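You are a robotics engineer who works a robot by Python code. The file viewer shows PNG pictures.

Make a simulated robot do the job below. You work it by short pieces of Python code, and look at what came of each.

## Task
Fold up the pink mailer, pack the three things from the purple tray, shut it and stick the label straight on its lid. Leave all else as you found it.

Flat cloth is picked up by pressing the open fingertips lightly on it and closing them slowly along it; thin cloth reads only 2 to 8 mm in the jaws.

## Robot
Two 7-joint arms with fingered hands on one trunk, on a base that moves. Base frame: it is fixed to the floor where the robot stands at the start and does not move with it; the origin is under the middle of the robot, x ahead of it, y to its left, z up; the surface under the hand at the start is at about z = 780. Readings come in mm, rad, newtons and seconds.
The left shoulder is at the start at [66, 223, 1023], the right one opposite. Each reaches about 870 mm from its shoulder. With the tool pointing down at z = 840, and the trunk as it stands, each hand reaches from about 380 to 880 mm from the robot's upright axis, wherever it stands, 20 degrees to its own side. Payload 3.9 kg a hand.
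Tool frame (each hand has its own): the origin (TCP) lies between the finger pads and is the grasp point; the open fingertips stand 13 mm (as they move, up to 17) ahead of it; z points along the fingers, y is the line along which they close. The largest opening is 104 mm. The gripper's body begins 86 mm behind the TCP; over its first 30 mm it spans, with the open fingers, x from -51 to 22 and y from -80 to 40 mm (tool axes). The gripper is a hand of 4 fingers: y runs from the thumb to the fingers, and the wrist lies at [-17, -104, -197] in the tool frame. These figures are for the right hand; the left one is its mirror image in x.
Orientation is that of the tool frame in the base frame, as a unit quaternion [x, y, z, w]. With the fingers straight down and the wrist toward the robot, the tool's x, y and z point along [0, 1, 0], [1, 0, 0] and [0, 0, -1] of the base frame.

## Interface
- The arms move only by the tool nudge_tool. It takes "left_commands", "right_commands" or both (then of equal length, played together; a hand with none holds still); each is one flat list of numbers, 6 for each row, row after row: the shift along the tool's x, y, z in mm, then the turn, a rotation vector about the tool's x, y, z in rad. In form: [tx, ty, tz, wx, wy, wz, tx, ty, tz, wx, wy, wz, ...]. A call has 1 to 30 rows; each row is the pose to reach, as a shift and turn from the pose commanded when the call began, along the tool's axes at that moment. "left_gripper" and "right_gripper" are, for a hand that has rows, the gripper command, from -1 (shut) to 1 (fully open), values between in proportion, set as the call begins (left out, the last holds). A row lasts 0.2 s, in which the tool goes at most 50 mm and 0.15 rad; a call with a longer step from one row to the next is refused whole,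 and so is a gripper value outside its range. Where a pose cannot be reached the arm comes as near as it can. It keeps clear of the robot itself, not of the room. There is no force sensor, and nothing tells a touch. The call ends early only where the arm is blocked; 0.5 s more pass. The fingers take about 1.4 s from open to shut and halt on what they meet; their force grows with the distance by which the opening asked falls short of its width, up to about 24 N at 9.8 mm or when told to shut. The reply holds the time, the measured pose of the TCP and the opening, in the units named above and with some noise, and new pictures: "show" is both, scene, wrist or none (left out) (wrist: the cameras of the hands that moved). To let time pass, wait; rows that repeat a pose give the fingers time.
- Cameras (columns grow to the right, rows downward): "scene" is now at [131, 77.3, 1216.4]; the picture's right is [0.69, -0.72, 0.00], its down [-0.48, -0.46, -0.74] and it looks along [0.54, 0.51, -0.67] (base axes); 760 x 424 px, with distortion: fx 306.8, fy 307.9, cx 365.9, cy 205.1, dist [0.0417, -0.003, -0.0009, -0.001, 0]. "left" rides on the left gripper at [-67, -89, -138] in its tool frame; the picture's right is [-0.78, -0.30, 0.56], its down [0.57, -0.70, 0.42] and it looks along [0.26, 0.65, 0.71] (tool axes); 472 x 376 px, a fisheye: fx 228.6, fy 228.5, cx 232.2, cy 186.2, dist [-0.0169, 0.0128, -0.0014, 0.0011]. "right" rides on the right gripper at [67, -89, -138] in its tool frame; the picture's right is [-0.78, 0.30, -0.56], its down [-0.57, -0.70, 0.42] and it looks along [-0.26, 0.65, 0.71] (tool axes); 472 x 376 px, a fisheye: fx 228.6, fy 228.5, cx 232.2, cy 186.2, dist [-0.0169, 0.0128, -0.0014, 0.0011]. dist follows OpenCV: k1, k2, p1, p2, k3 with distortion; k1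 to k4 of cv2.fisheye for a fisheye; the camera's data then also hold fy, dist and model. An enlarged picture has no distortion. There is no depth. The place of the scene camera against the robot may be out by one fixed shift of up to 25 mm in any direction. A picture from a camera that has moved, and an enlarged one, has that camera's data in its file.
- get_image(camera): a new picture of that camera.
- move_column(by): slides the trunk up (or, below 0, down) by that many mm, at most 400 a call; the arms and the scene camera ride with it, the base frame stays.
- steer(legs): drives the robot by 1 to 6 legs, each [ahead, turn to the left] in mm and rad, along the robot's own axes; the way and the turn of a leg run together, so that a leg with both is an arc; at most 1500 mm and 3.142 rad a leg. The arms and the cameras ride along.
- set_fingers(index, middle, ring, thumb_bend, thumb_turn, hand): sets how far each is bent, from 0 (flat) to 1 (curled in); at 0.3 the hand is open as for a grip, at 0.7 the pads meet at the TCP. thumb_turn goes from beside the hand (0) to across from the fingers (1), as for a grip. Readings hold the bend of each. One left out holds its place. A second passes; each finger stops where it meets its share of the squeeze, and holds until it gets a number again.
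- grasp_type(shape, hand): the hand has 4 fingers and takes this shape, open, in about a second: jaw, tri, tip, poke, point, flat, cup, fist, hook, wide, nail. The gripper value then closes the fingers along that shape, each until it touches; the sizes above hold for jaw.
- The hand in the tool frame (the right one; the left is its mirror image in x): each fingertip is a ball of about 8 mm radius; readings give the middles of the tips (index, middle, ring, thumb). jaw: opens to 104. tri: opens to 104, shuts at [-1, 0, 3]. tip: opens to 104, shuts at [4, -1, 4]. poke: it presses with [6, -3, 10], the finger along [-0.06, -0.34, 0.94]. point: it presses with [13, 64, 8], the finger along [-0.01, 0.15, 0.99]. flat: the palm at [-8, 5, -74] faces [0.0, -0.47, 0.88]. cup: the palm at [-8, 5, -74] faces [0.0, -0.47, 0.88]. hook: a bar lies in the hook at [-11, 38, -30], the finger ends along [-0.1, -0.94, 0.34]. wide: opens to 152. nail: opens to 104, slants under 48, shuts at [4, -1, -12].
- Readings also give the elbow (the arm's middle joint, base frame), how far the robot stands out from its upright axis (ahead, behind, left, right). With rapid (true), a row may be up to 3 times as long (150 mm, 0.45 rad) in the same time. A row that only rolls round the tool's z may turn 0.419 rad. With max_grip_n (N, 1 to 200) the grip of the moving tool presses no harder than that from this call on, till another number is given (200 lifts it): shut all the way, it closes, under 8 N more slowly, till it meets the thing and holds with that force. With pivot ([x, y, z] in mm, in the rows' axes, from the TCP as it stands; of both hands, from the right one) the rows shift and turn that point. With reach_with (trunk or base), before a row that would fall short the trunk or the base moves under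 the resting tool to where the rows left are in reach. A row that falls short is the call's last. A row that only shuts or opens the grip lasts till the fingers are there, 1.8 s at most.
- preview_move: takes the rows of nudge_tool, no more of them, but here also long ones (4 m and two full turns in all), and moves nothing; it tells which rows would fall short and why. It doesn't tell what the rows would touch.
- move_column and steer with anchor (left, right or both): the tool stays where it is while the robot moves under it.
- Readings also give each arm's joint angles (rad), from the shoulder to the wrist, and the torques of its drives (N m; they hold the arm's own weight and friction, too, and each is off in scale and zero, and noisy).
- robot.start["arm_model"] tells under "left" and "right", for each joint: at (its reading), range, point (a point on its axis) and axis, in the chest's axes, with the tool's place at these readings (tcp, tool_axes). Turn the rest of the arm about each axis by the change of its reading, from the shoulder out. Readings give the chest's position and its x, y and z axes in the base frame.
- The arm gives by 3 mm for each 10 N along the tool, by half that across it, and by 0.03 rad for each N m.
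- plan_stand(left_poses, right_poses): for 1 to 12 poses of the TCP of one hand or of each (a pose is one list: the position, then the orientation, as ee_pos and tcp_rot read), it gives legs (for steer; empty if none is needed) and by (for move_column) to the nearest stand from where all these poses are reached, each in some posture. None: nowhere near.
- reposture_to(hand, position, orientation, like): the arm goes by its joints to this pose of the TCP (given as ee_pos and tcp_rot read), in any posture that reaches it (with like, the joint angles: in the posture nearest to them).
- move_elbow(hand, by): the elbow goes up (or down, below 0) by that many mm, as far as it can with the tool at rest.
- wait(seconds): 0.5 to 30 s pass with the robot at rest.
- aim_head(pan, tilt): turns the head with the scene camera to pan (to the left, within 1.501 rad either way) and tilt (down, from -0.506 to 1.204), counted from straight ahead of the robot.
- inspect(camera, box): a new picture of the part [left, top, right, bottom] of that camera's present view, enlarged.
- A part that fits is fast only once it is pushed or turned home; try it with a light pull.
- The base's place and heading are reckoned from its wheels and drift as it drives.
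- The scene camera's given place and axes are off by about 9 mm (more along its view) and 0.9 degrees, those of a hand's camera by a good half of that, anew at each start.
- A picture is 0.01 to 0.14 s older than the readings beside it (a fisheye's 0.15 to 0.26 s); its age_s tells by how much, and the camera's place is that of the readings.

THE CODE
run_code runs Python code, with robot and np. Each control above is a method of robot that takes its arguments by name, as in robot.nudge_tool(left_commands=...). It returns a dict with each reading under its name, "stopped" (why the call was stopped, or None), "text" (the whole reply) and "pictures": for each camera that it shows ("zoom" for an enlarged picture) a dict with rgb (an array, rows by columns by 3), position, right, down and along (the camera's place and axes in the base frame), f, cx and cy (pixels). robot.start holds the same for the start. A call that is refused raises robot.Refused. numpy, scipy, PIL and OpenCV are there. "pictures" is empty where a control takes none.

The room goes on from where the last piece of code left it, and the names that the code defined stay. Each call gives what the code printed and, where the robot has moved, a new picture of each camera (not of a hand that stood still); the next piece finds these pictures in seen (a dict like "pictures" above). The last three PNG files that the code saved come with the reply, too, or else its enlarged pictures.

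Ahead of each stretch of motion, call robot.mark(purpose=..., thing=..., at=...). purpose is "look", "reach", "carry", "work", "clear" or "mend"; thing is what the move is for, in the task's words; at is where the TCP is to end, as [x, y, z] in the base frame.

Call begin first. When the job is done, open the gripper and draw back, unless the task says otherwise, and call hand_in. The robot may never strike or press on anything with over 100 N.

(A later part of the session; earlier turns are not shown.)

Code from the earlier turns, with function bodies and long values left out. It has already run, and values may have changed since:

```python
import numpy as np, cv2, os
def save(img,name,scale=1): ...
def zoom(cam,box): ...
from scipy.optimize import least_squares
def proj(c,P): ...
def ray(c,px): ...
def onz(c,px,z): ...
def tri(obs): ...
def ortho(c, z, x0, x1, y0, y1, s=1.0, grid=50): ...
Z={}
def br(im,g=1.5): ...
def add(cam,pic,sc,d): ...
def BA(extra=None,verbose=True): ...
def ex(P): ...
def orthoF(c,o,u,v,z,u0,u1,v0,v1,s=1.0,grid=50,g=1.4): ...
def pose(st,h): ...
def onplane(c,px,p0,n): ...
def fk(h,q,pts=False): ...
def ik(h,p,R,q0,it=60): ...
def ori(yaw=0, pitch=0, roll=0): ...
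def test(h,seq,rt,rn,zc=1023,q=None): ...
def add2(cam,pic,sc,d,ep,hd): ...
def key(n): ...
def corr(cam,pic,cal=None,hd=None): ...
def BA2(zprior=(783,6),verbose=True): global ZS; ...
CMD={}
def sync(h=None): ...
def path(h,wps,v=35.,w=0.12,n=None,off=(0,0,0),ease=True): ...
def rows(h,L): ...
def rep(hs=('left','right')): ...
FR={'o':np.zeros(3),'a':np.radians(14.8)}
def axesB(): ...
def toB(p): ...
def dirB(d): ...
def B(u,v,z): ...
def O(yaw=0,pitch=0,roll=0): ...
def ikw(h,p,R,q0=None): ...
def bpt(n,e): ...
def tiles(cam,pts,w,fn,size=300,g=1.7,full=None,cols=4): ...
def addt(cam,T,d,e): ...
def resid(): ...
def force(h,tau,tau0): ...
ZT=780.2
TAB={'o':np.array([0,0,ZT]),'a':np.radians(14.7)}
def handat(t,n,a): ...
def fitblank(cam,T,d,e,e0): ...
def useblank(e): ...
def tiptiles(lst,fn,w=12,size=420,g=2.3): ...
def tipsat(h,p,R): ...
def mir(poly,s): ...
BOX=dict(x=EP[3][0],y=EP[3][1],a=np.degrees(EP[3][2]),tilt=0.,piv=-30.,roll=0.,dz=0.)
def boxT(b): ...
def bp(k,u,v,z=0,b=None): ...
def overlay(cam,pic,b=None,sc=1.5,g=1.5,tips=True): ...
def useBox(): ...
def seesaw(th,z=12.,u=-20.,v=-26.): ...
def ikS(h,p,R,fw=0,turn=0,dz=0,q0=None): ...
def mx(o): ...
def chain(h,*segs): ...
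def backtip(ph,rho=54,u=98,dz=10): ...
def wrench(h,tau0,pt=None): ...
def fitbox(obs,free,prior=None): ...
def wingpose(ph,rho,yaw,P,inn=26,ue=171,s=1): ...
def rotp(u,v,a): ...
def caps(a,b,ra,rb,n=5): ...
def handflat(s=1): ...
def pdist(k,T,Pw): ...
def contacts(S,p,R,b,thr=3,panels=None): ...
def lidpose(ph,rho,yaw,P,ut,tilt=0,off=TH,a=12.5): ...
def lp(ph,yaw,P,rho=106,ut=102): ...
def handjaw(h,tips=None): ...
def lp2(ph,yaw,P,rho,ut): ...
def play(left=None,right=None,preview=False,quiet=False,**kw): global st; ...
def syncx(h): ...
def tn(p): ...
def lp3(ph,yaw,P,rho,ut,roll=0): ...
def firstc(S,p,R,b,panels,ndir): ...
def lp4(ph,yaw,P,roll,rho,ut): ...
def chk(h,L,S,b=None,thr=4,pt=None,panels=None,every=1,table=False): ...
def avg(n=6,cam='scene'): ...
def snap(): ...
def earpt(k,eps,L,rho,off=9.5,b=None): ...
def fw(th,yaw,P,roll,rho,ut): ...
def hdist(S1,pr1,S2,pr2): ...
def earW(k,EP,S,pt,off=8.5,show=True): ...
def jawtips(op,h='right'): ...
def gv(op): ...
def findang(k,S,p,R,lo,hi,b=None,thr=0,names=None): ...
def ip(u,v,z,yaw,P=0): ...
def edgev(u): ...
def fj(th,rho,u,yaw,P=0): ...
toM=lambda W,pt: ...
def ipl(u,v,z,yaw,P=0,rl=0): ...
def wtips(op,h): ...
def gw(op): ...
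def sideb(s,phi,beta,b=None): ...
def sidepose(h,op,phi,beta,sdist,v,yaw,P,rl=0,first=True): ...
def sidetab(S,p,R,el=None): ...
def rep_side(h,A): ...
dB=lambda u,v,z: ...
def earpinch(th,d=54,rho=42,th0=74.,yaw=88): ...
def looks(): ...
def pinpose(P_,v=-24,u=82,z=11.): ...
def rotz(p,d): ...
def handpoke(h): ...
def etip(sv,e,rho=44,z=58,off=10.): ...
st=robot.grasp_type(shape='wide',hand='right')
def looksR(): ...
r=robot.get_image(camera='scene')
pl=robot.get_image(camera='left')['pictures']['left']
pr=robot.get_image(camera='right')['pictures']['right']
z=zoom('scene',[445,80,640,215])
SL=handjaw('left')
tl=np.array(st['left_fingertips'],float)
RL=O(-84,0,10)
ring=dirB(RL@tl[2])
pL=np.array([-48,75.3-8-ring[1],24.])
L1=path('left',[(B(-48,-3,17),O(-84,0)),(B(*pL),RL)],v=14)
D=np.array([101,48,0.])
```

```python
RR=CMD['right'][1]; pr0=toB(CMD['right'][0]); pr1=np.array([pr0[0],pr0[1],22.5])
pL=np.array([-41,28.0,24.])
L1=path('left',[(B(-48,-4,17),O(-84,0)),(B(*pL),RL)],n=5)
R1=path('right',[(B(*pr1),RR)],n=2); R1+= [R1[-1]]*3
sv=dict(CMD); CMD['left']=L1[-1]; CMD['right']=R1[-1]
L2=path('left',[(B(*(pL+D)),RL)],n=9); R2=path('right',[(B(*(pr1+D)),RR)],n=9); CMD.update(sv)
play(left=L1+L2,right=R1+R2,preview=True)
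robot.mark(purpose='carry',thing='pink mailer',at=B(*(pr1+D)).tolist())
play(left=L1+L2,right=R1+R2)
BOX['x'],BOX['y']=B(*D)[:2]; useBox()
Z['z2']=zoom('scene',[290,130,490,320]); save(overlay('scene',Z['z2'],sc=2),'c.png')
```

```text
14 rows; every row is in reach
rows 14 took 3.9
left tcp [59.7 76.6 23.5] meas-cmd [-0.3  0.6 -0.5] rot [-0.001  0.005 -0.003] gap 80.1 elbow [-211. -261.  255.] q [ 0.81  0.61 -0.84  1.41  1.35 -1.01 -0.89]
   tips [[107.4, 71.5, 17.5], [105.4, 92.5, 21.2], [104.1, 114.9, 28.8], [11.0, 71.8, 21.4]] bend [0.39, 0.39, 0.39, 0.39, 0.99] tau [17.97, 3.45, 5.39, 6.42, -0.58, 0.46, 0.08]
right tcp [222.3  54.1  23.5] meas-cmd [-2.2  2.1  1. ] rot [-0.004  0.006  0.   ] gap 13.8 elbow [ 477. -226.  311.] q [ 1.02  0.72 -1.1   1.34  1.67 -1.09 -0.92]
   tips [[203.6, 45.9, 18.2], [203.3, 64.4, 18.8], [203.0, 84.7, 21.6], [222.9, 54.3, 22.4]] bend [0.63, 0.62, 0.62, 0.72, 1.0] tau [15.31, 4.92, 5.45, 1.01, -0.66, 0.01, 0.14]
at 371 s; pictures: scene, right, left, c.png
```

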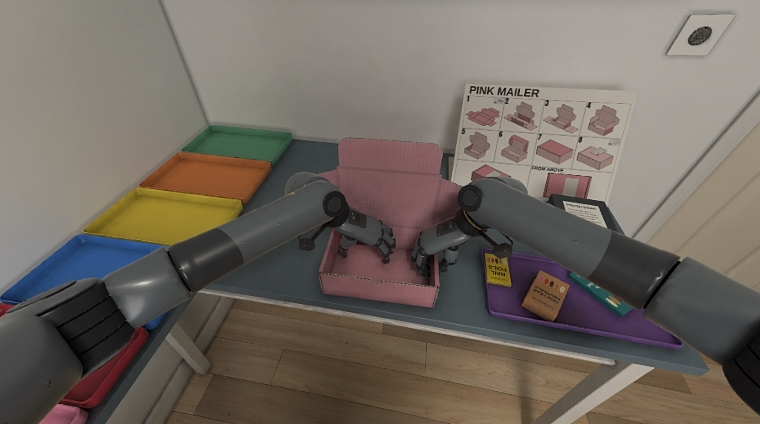

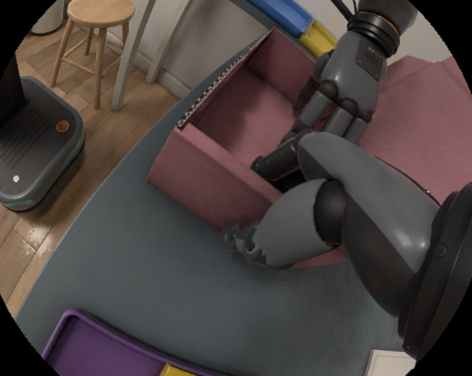

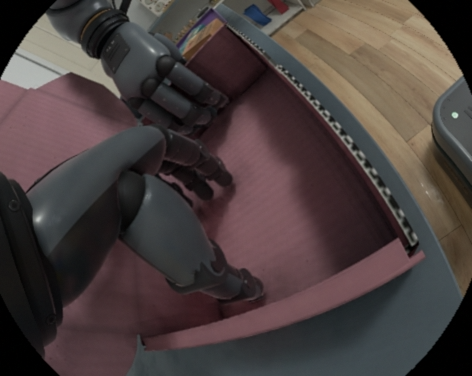

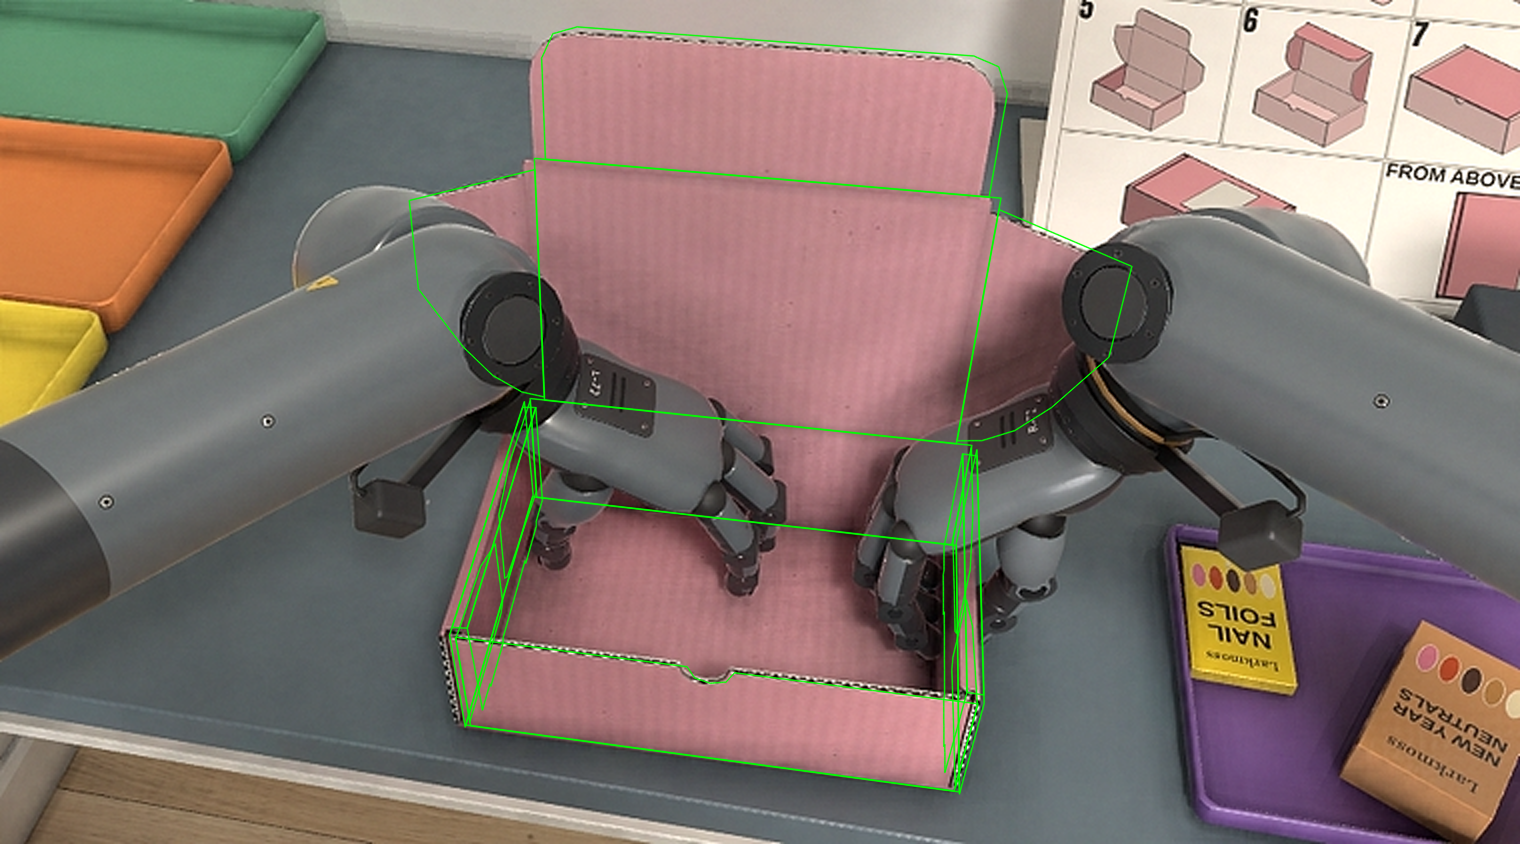

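```python
Z['lcA']=zoom('left',[170,20,340,170])
robot.mark(purpose='clear',thing='pink mailer right wall',at=CMD['right'][0].tolist())
p,R=CMD['right']
play(right=[(p+dB(-4,0,0.5),R),(p+dB(-8,0,1),R),(p+dB(-10,0,2),R)],right_gripper=gw(50))
Z['lcB']=zoom('left',[170,20,340,170])
save(np.hstack([br(Z['lcA']['rgb'],2.4),br(Z['lcB']['rgb'],2.4)]),'b.png',2)
Z['z2']=zoom('scene',[400,220,480,320]); save(br(Z['z2']['rgb'],1.8),'c.png',2)
```

```text
rows 3 took 1.9
right tcp [113.8   4.7  24.5] meas-cmd [0.3 0.7 0. ] rot [-0.005 -0.002  0.   ] gap 51.0 elbow [ 374. -273.  311.] q [ 1.02  0.71 -1.11  1.34  1.66 -1.09 -0.9 ]
   tips [[81.6, -4.9, 16.4], [81.4, 15.3, 16.2], [81.2, 37.1, 19.6], [147.5, 3.6, 27.2]] bend [0.51, 0.51, 0.5, 0.5, 1.0] tau [17.22, 4.45, 7.52, 2.0, -0.3, 0.28, 0.12]
at 373 s; pictures: scene, right, b.png, c.png
```

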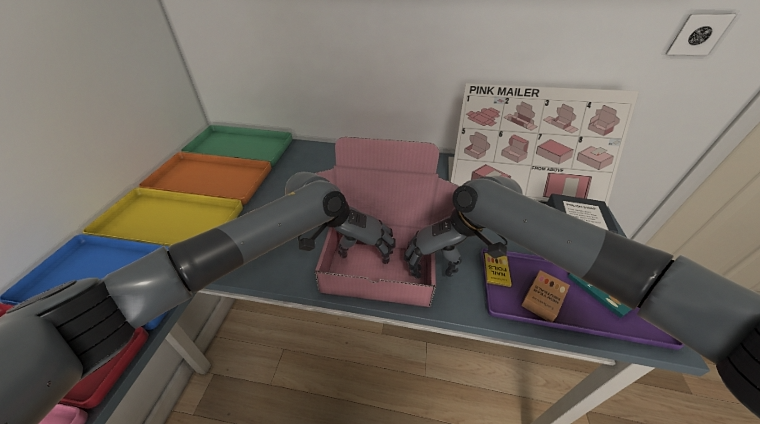

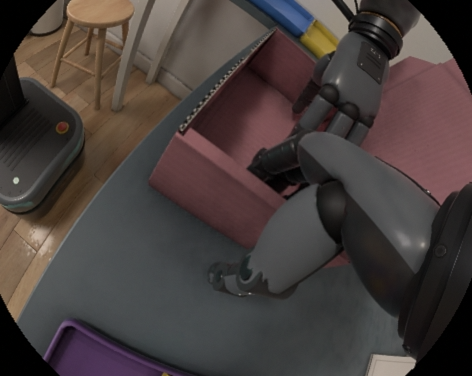

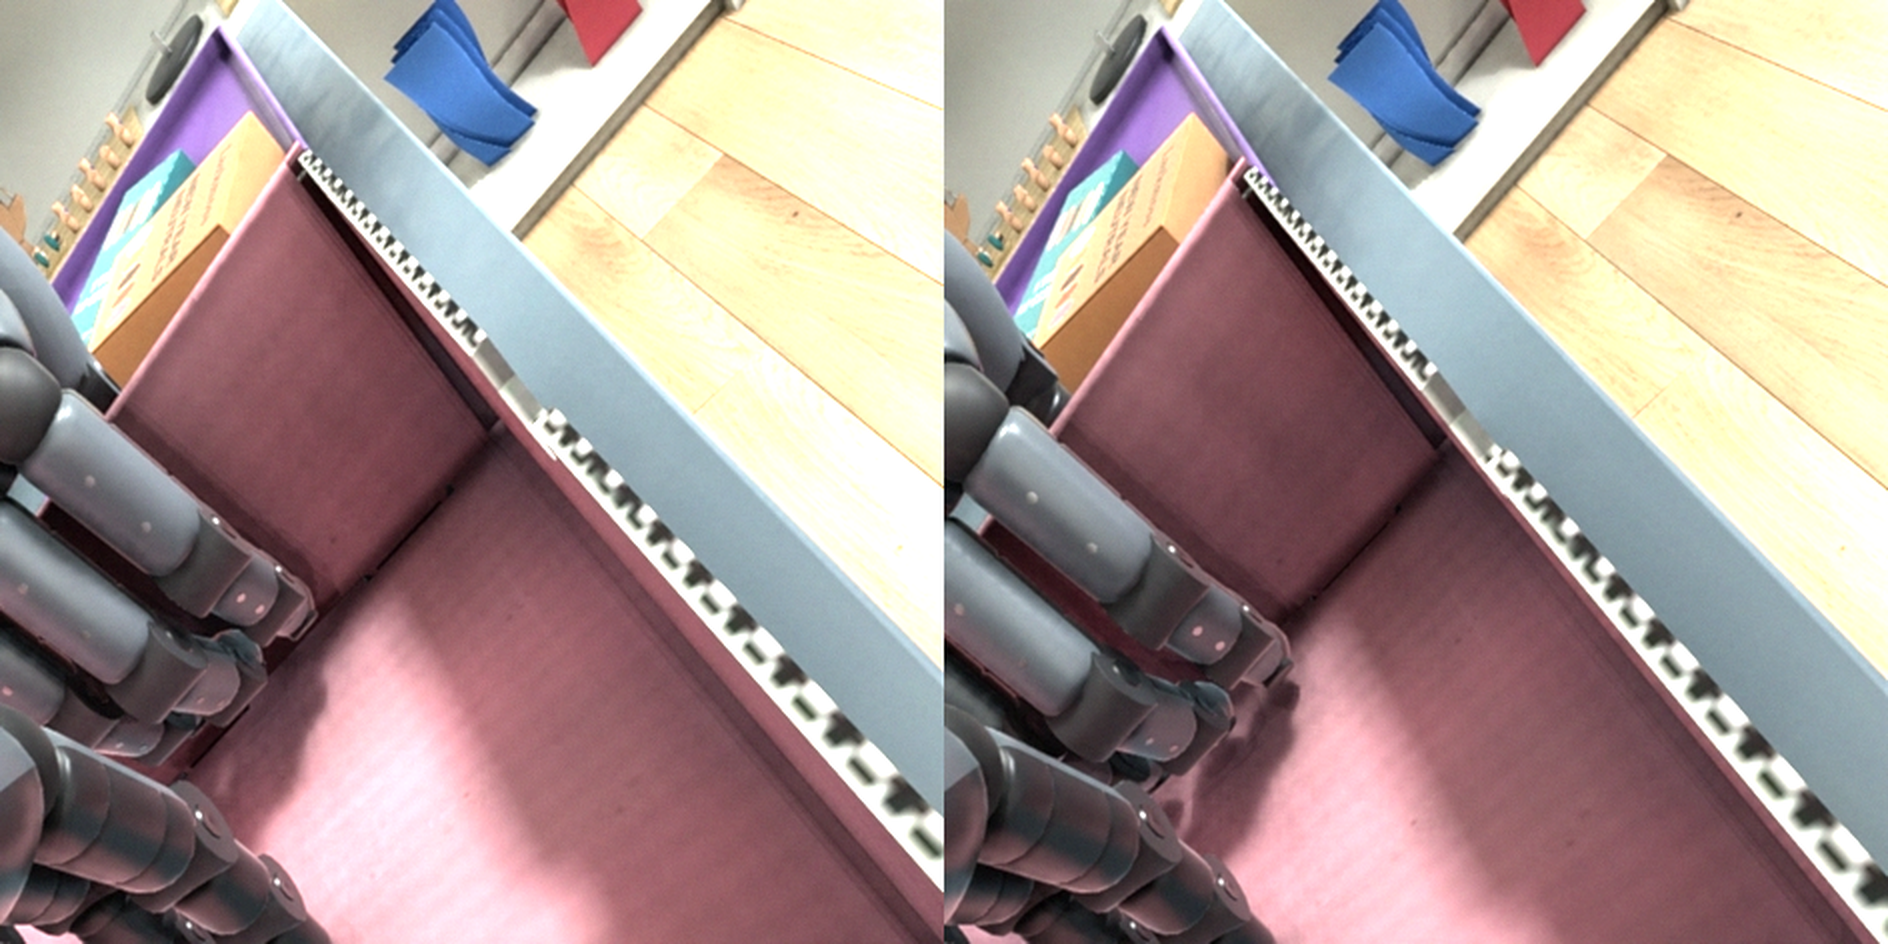

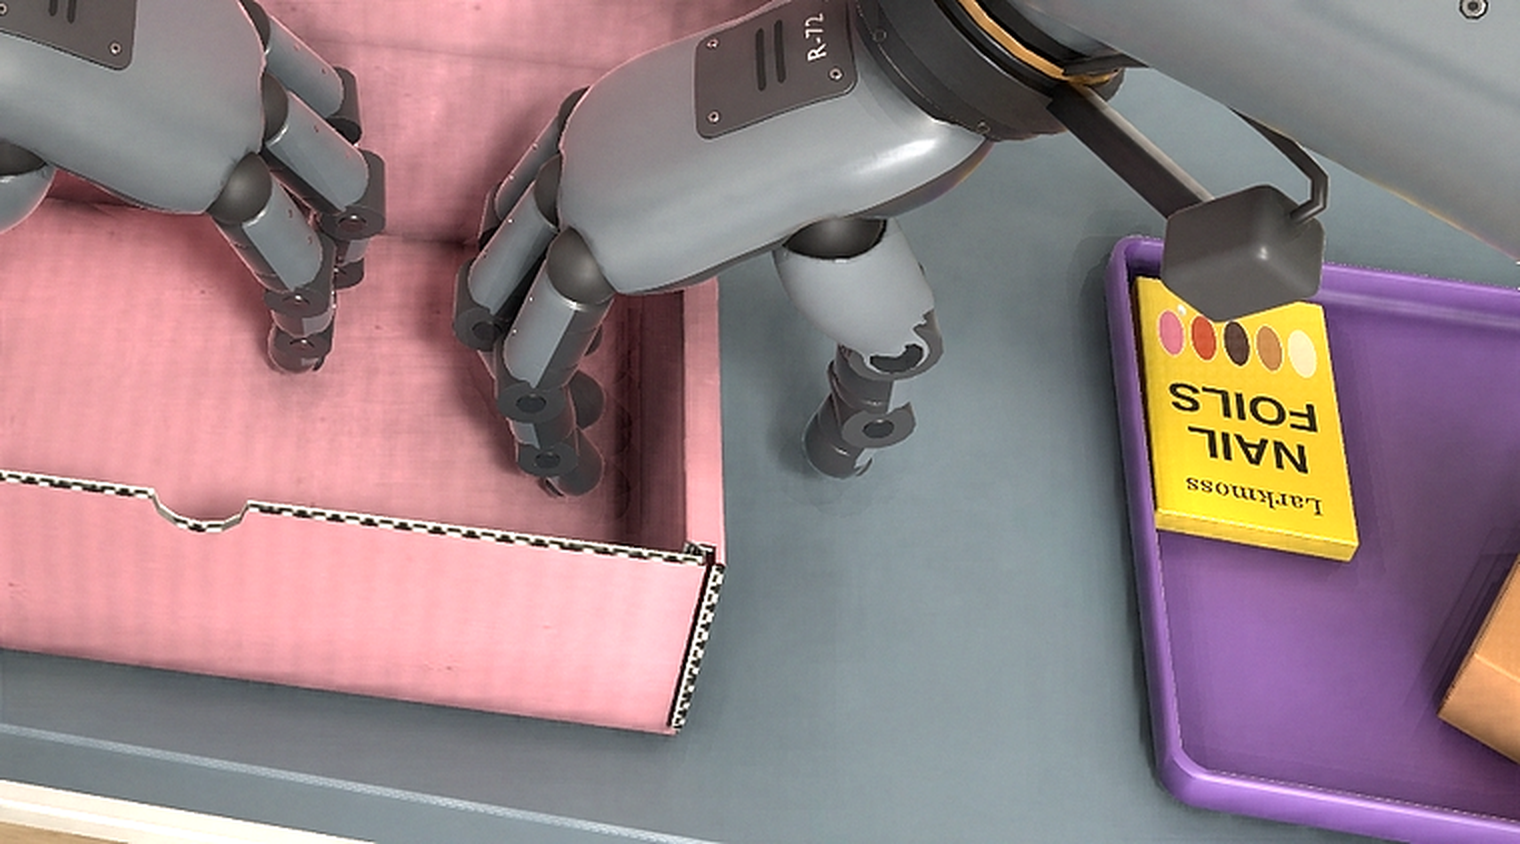

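```python
Z['i1']=zoom('scene',[470,235,600,335]); save(br(Z['i1']['rgb'],1.4),'a.png',2)
Z['i2']=zoom('scene',[550,240,700,355]); save(br(Z['i2']['rgb'],1.4),'b.png',2)
Z['rc']=zoom('right',[210,20,340,150]); save(br(Z['rc']['rgb'],2.4),'c.png',2)
```

```text
at 373 s; pictures: a.png, b.png, c.png
```

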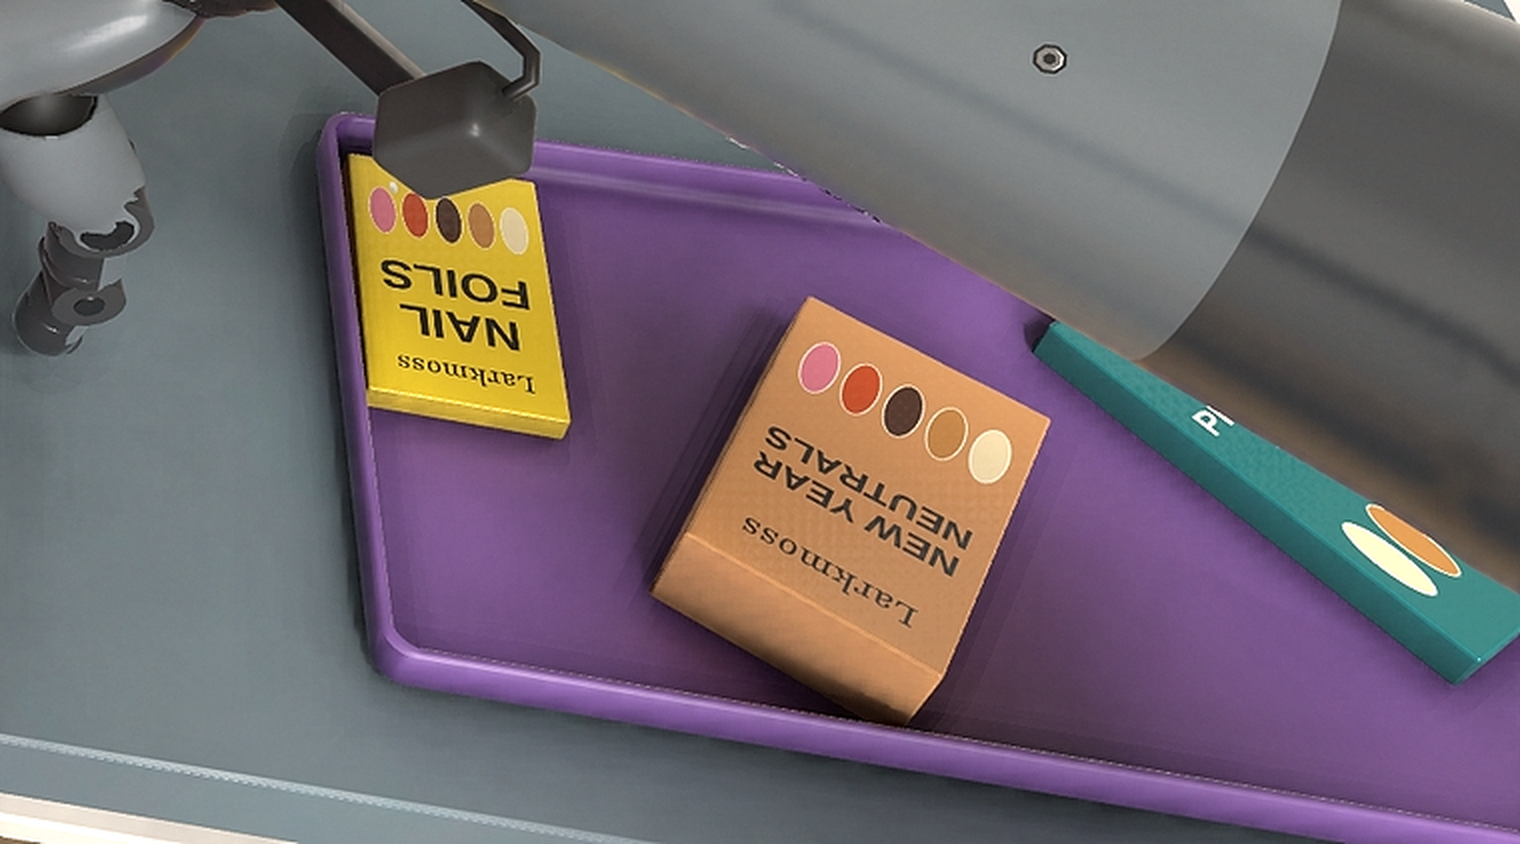

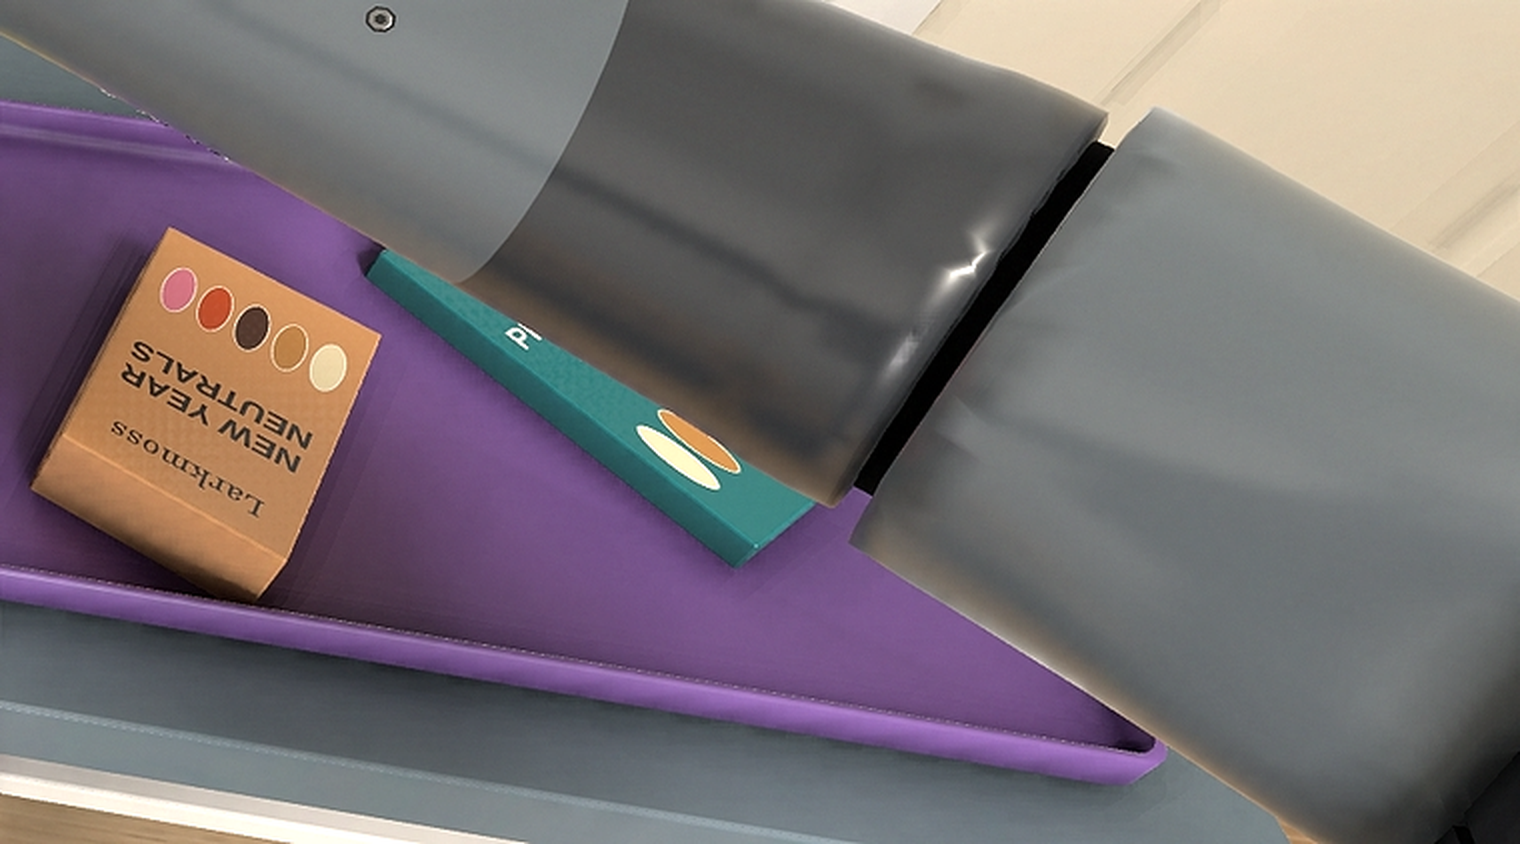

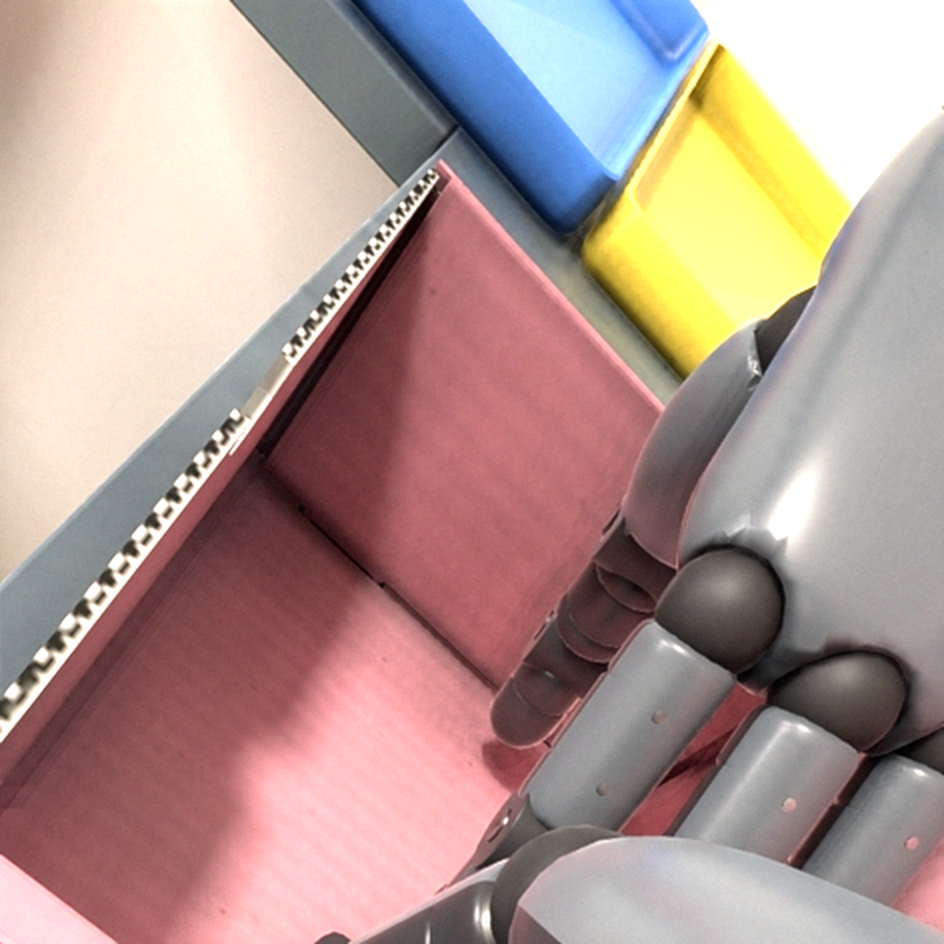

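```python
def T3(t,n,z):
    a=TAB['a']; return np.array([t*np.sin(a)+n*np.cos(a),-t*np.cos(a)+n*np.sin(a),ZT+z])
def icorner(I,sx,sy,sz):
    a=np.radians(I['a']); x=sx*I['W']/2; y=sy*I['L']/2
    return T3(I['t']+x*np.cos(a)-y*np.sin(a),I['n']+x*np.sin(a)+y*np.cos(a),I['z0']+sz*I['H'])
def fititem(I,obs,free=('t','n','a','W','L','H'),prior=None):
    def res(x):
        J=dict(I); J.update(zip(free,x)); r=[]
        for cam,pic,sc,d in obs:
            c=corr(cam,pic)
            for k,px in d.items():
                Pw=icorner(J,*k); r+=list((proj(c,Pw)-((np.array(px)+0.5)/sc-0.5))/c['f']*np.linalg.norm(Pw-c['position']))
        return r+[(J[k]-I[k])/((prior or {}).get(k,100)) for k in free]
    s=least_squares(res,[I[k] for k in free]); I.update(zip(free,map(float,s.x)))
    print({k:round(v,1) for k,v in I.items()},'rms',np.sqrt(np.mean(s.fun[:-len(free)]**2)).round(2))
IT={'o':dict(t=80,n=420,a=-27,W=62,L=100,H=35,z0=4),'y':dict(t=-12,n=468,a=0,W=52,L=85,H=15,z0=4),'t':dict(t=205,n=455,a=35,W=65,L=125,H=18,z0=4)}
fititem(IT['o'],[('scene',Z['i1'],2,{(-1,1,1):(808,297),(1,1,1):(1050,417),(1,-1,1):(943,675),(-1,-1,1):(687,533),(-1,-1,0):(650,593),(1,-1,0):(907,724)})])
fititem(IT['y'],[('scene',Z['i1'],2,{(-1,1,1):(348,155),(1,1,1):(535,181),(1,-1,1):(570,423),(-1,-1,1):(368,390),(1,-1,0):(564,439)})])
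fititem(IT['t'],[('scene',Z['i2'],2,{(-1,1,1):(385,250),(-1,-1,1):(756,546),(-1,1,0):(367,276),(-1,-1,0):(738,568)})],prior={'W':1})
c=corr('scene',Z['i1'])
for nm,px,z in [('rim FL',(392,650),20),('rim BL',(335,120),20),('rim left mid',(352,380),20),('rim back',(600,153),20),('rim front',(800,718),20),('base FL',(385,678),0),('base front',(800,740),0)]:
    print(nm,np.round(tn(onz(c,(np.array(px)+0.5)/2-0.5,ZT+z)),1))
Z['y1']=zoom('scene',[475,240,530,295]); save(br(Z['y1']['rgb'],1.4),'a.png',2)
Z['y2']=zoom('right',[20,290,240,376]); save(br(Z['y2']['rgb'],1.9),'b.png',1.5)
```

```text
{'t': 69.6, 'n': 402.9, 'a': -29.6, 'W': 57.8, 'L': 89.6, 'H': 24.4, 'z0': 4} rms 0.83
{'t': -15.8, 'n': 459.6, 'a': -2.2, 'W': 49.8, 'L': 80.0, 'H': 6.6, 'z0': 4} rms 0.3
{'t': 194.8, 'n': 446.9, 'a': 39.4, 'W': 65.0, 'L': 109.4, 'H': 11.5, 'z0': 4} rms 0.54
rim FL [-48.1 339.9]
rim BL [-44.6 503.9]
rim left mid [-49.2 415.6]
rim back [ 26.2 504.2]
rim front [ 41.7 338.4]
base FL [-44.2 344.6]
base front [ 50.1 345.1]
at 373 s; pictures: a.png, b.png
```

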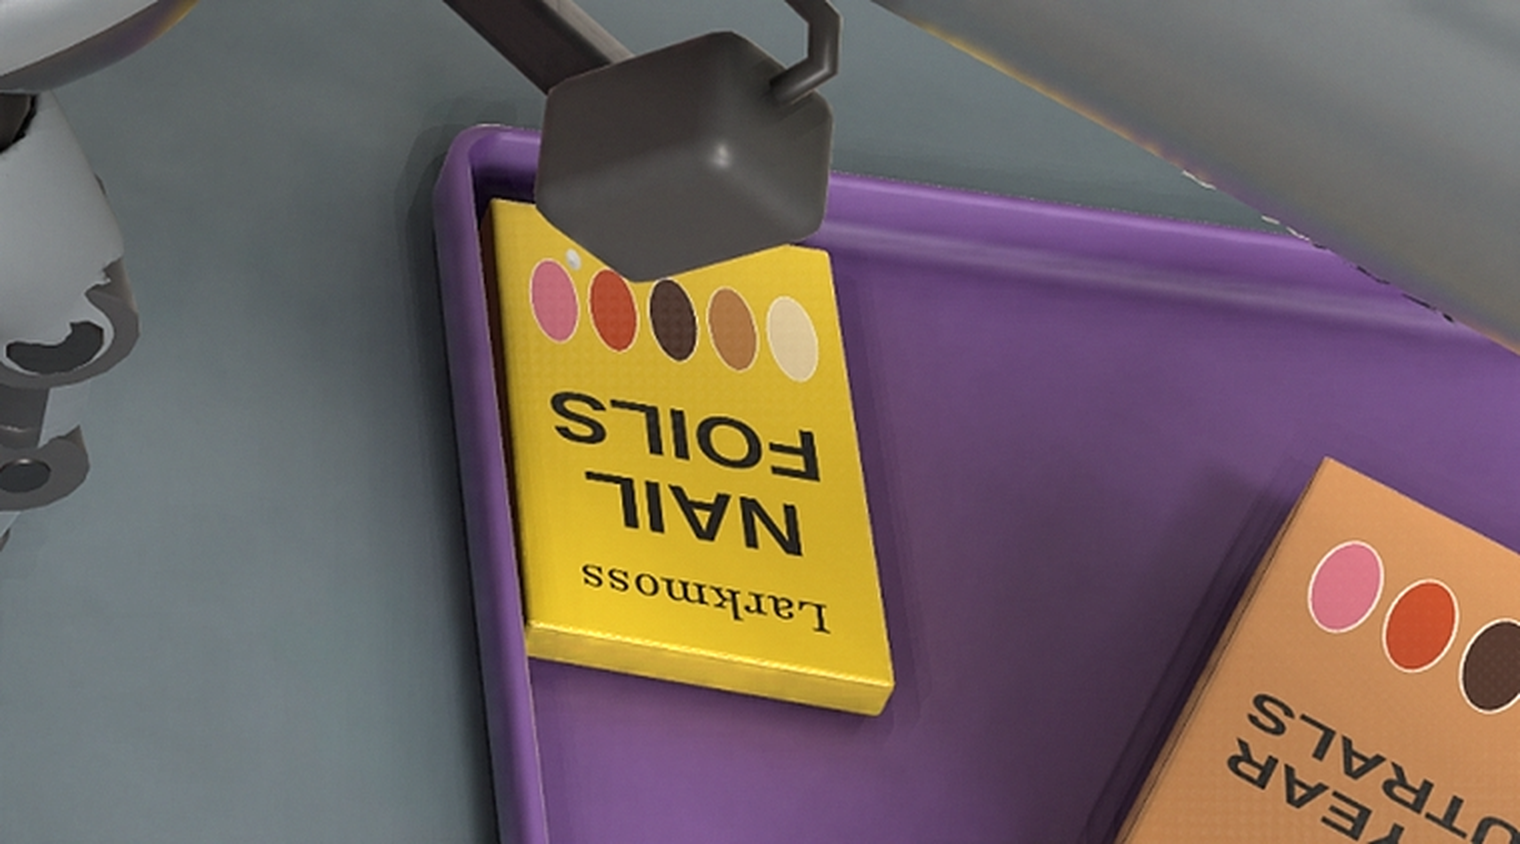

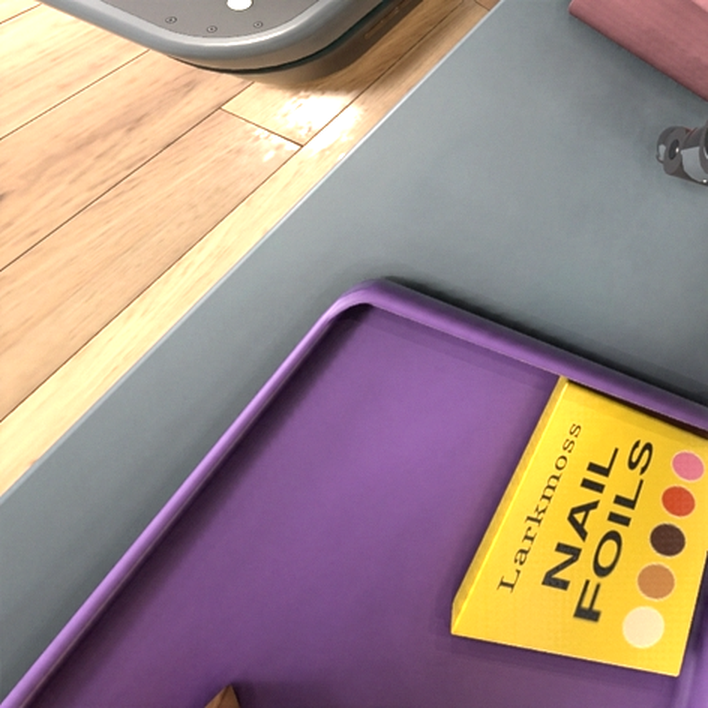

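```python
Z['y3']=zoom('right',[120,340,260,376]); save(br(Z['y3']['rgb'],1.9),'a.png',2)
Z['y4']=zoom('right',[60,200,330,376]); save(br(Z['y4']['rgb'],1.9),'b.png',2)
print(Z['y3']['rgb'].shape,Z['y4']['rgb'].shape, tn(Z['y4']['position']),Z['y4']['position'][2]-ZT)
```

```text
(472, 472, 3) (472, 472, 3) [-86.276 351.705] 172.29999999999995
at 373 s; pictures: a.png, b.png
```

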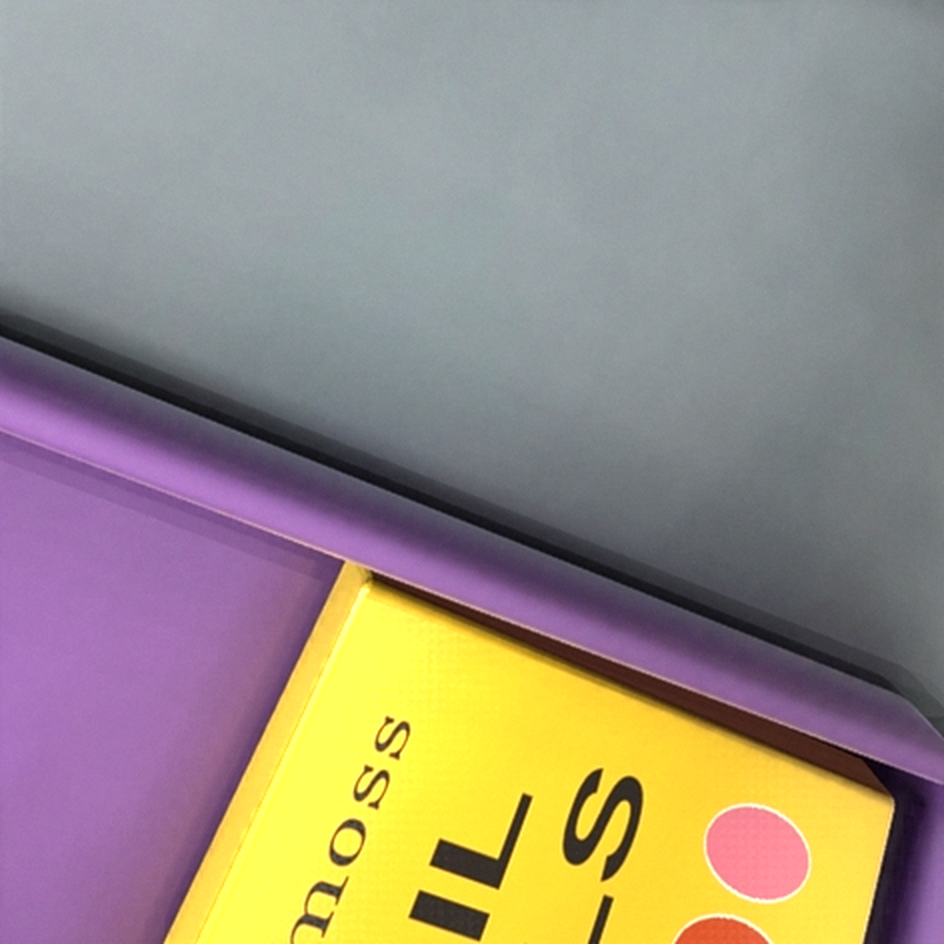

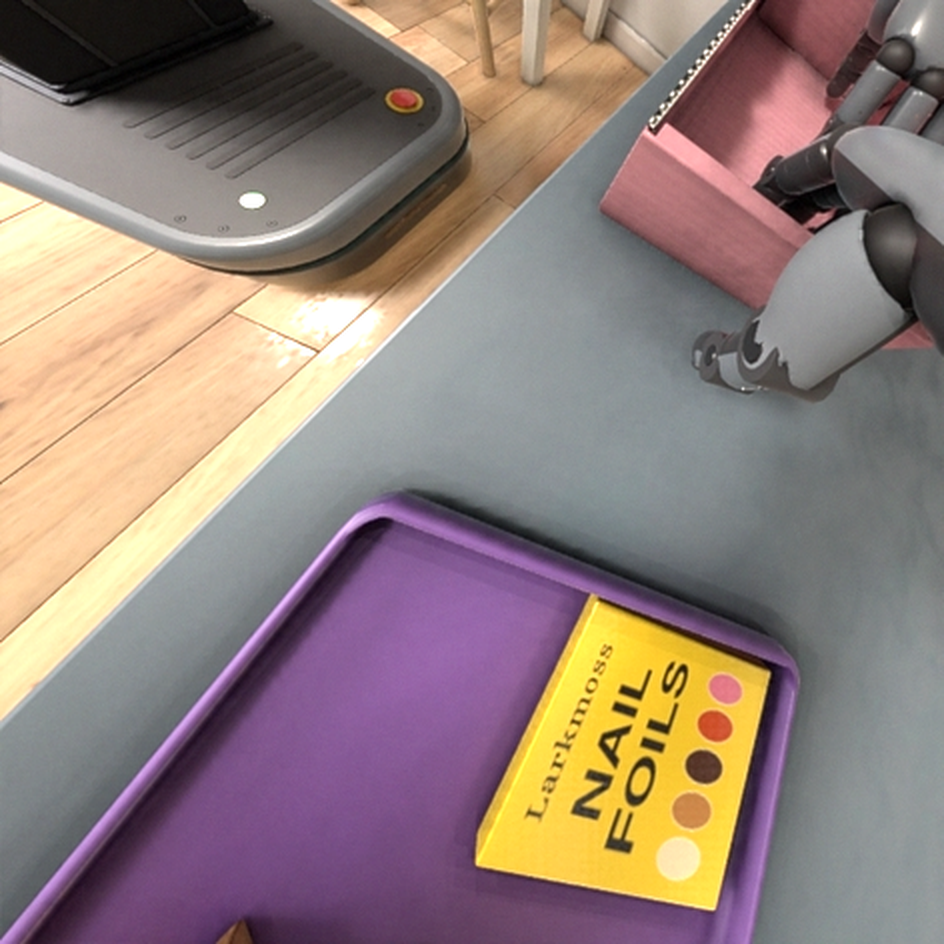

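```python
ob=[('scene',Z['y1'],2,{(-1,1,1):(491,199),(1,1,1):(831,250),(1,-1,1):(895,684),(-1,-1,1):(531,624),(1,-1,0):(882,716)}),
    ('right',Z['y4'],2,{(-1,-1,1):(598,601),(-1,1,1):(770,672),(1,1,1):(714,909),(1,-1,1):(476,865),(1,-1,0):(477,833)})]
for o in ([ob[0]],[ob[1]]): fititem(dict(IT['y']),o)
fititem(IT['y'],ob,free=('t','n','a','W','L','H','z0'))
cr=corr('right',Z['y4']); cs=corr('scene',Z['i1']); cs2=corr('scene',Z['y1'])
def px2(p): return (np.array(p,float)+0.5)/2-0.5
for z in (14,18,22):
    print('z',z)
    print(' front inner R',[np.round(tn(onz(cr,px2(p),ZT+z)),1).tolist() for p in [(330,563),(180,745),(40,915)]],'S',[np.round(tn(onz(cs,px2(p),ZT+z)),1).tolist() for p in [(440,652),(600,678)]])
    print(' left inner R',[np.round(tn(onz(cr,px2(p),ZT+z)),1).tolist() for p in [(420,528),(592,593),(755,656)]],'S',[np.round(tn(onz(cs2,px2(p),ZT+z)),1).tolist() for p in [(476,200),(526,630),(548,830)]])
    print(' back outer R',[np.round(tn(onz(cr,px2(p),ZT+z)),1).tolist() for p in [(796,700),(755,920)]],'S',[np.round(tn(onz(cs2,px2(p),ZT+z)),1).tolist() for p in [(850,174),(1200,222)]])
print('left base outer R',[np.round(tn(onz(cr,px2(p),ZT+2)),1).tolist() for p in [(420,497),(600,568),(770,638)]])
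Z['y5']=zoom('right',[30,290,130,376]); save(br(Z['y5']['rgb'],1.9),'a.png',2)
Z['y6']=zoom('scene',[478,290,518,330]); save(br(Z['y6']['rgb'],1.5),'b.png',1.5)
```

```text
{'t': -15.9, 'n': 459.2, 'a': -2.1, 'W': 49.7, 'L': 79.4, 'H': 7.5, 'z0': 4} rms 0.2
{'t': -11.4, 'n': 459.0, 'a': -2.2, 'W': 49.6, 'L': 79.6, 'H': 7.4, 'z0': 4} rms 0.22
{'t': -16.7, 'n': 452.0, 'a': -2.2, 'W': 47.1, 'L': 75.4, 'H': 7.0, 'z0': 14.5} rms 1.91
z 14
 front inner R [[-29.6, 344.4], [0.2, 343.4], [19.4, 342.7]] S [[-35.1, 345.1], [0.9, 344.7]]
 left inner R [[-40.7, 358.1], [-39.8, 416.0], [-38.2, 488.6]] S [[-42.5, 496.8], [-43.8, 417.3], [-44.5, 384.4]]
 back outer R [[-30.8, 513.1], [14.4, 512.3]] S [[14.9, 512.0], [66.1, 511.2]]
z 18
 front inner R [[-31.0, 344.5], [-2.0, 343.5], [16.7, 342.9]] S [[-36.5, 342.6], [-0.7, 342.1]]
 left inner R [[-41.9, 357.9], [-41.0, 414.3], [-39.5, 485.0]] S [[-43.9, 493.2], [-45.1, 414.2], [-45.8, 381.6]]
 back outer R [[-32.3, 508.9], [11.8, 508.1]] S [[13.2, 508.3], [64.0, 507.6]]
z 22
 front inner R [[-32.5, 344.6], [-4.3, 343.7], [13.9, 343.0]] S [[-37.8, 340.0], [-2.4, 339.6]]
 left inner R [[-43.1, 357.6], [-42.2, 412.6], [-40.7, 481.4]] S [[-45.2, 489.6], [-46.4, 411.2], [-47.1, 378.8]]
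 back outer R [[-33.7, 504.7], [9.2, 503.9]] S [[11.5, 504.6], [61.9, 503.9]]
left base outer R [[-43.5, 353.2], [-42.6, 420.0], [-40.7, 505.1]]
at 373 s; pictures: a.png, b.png
```

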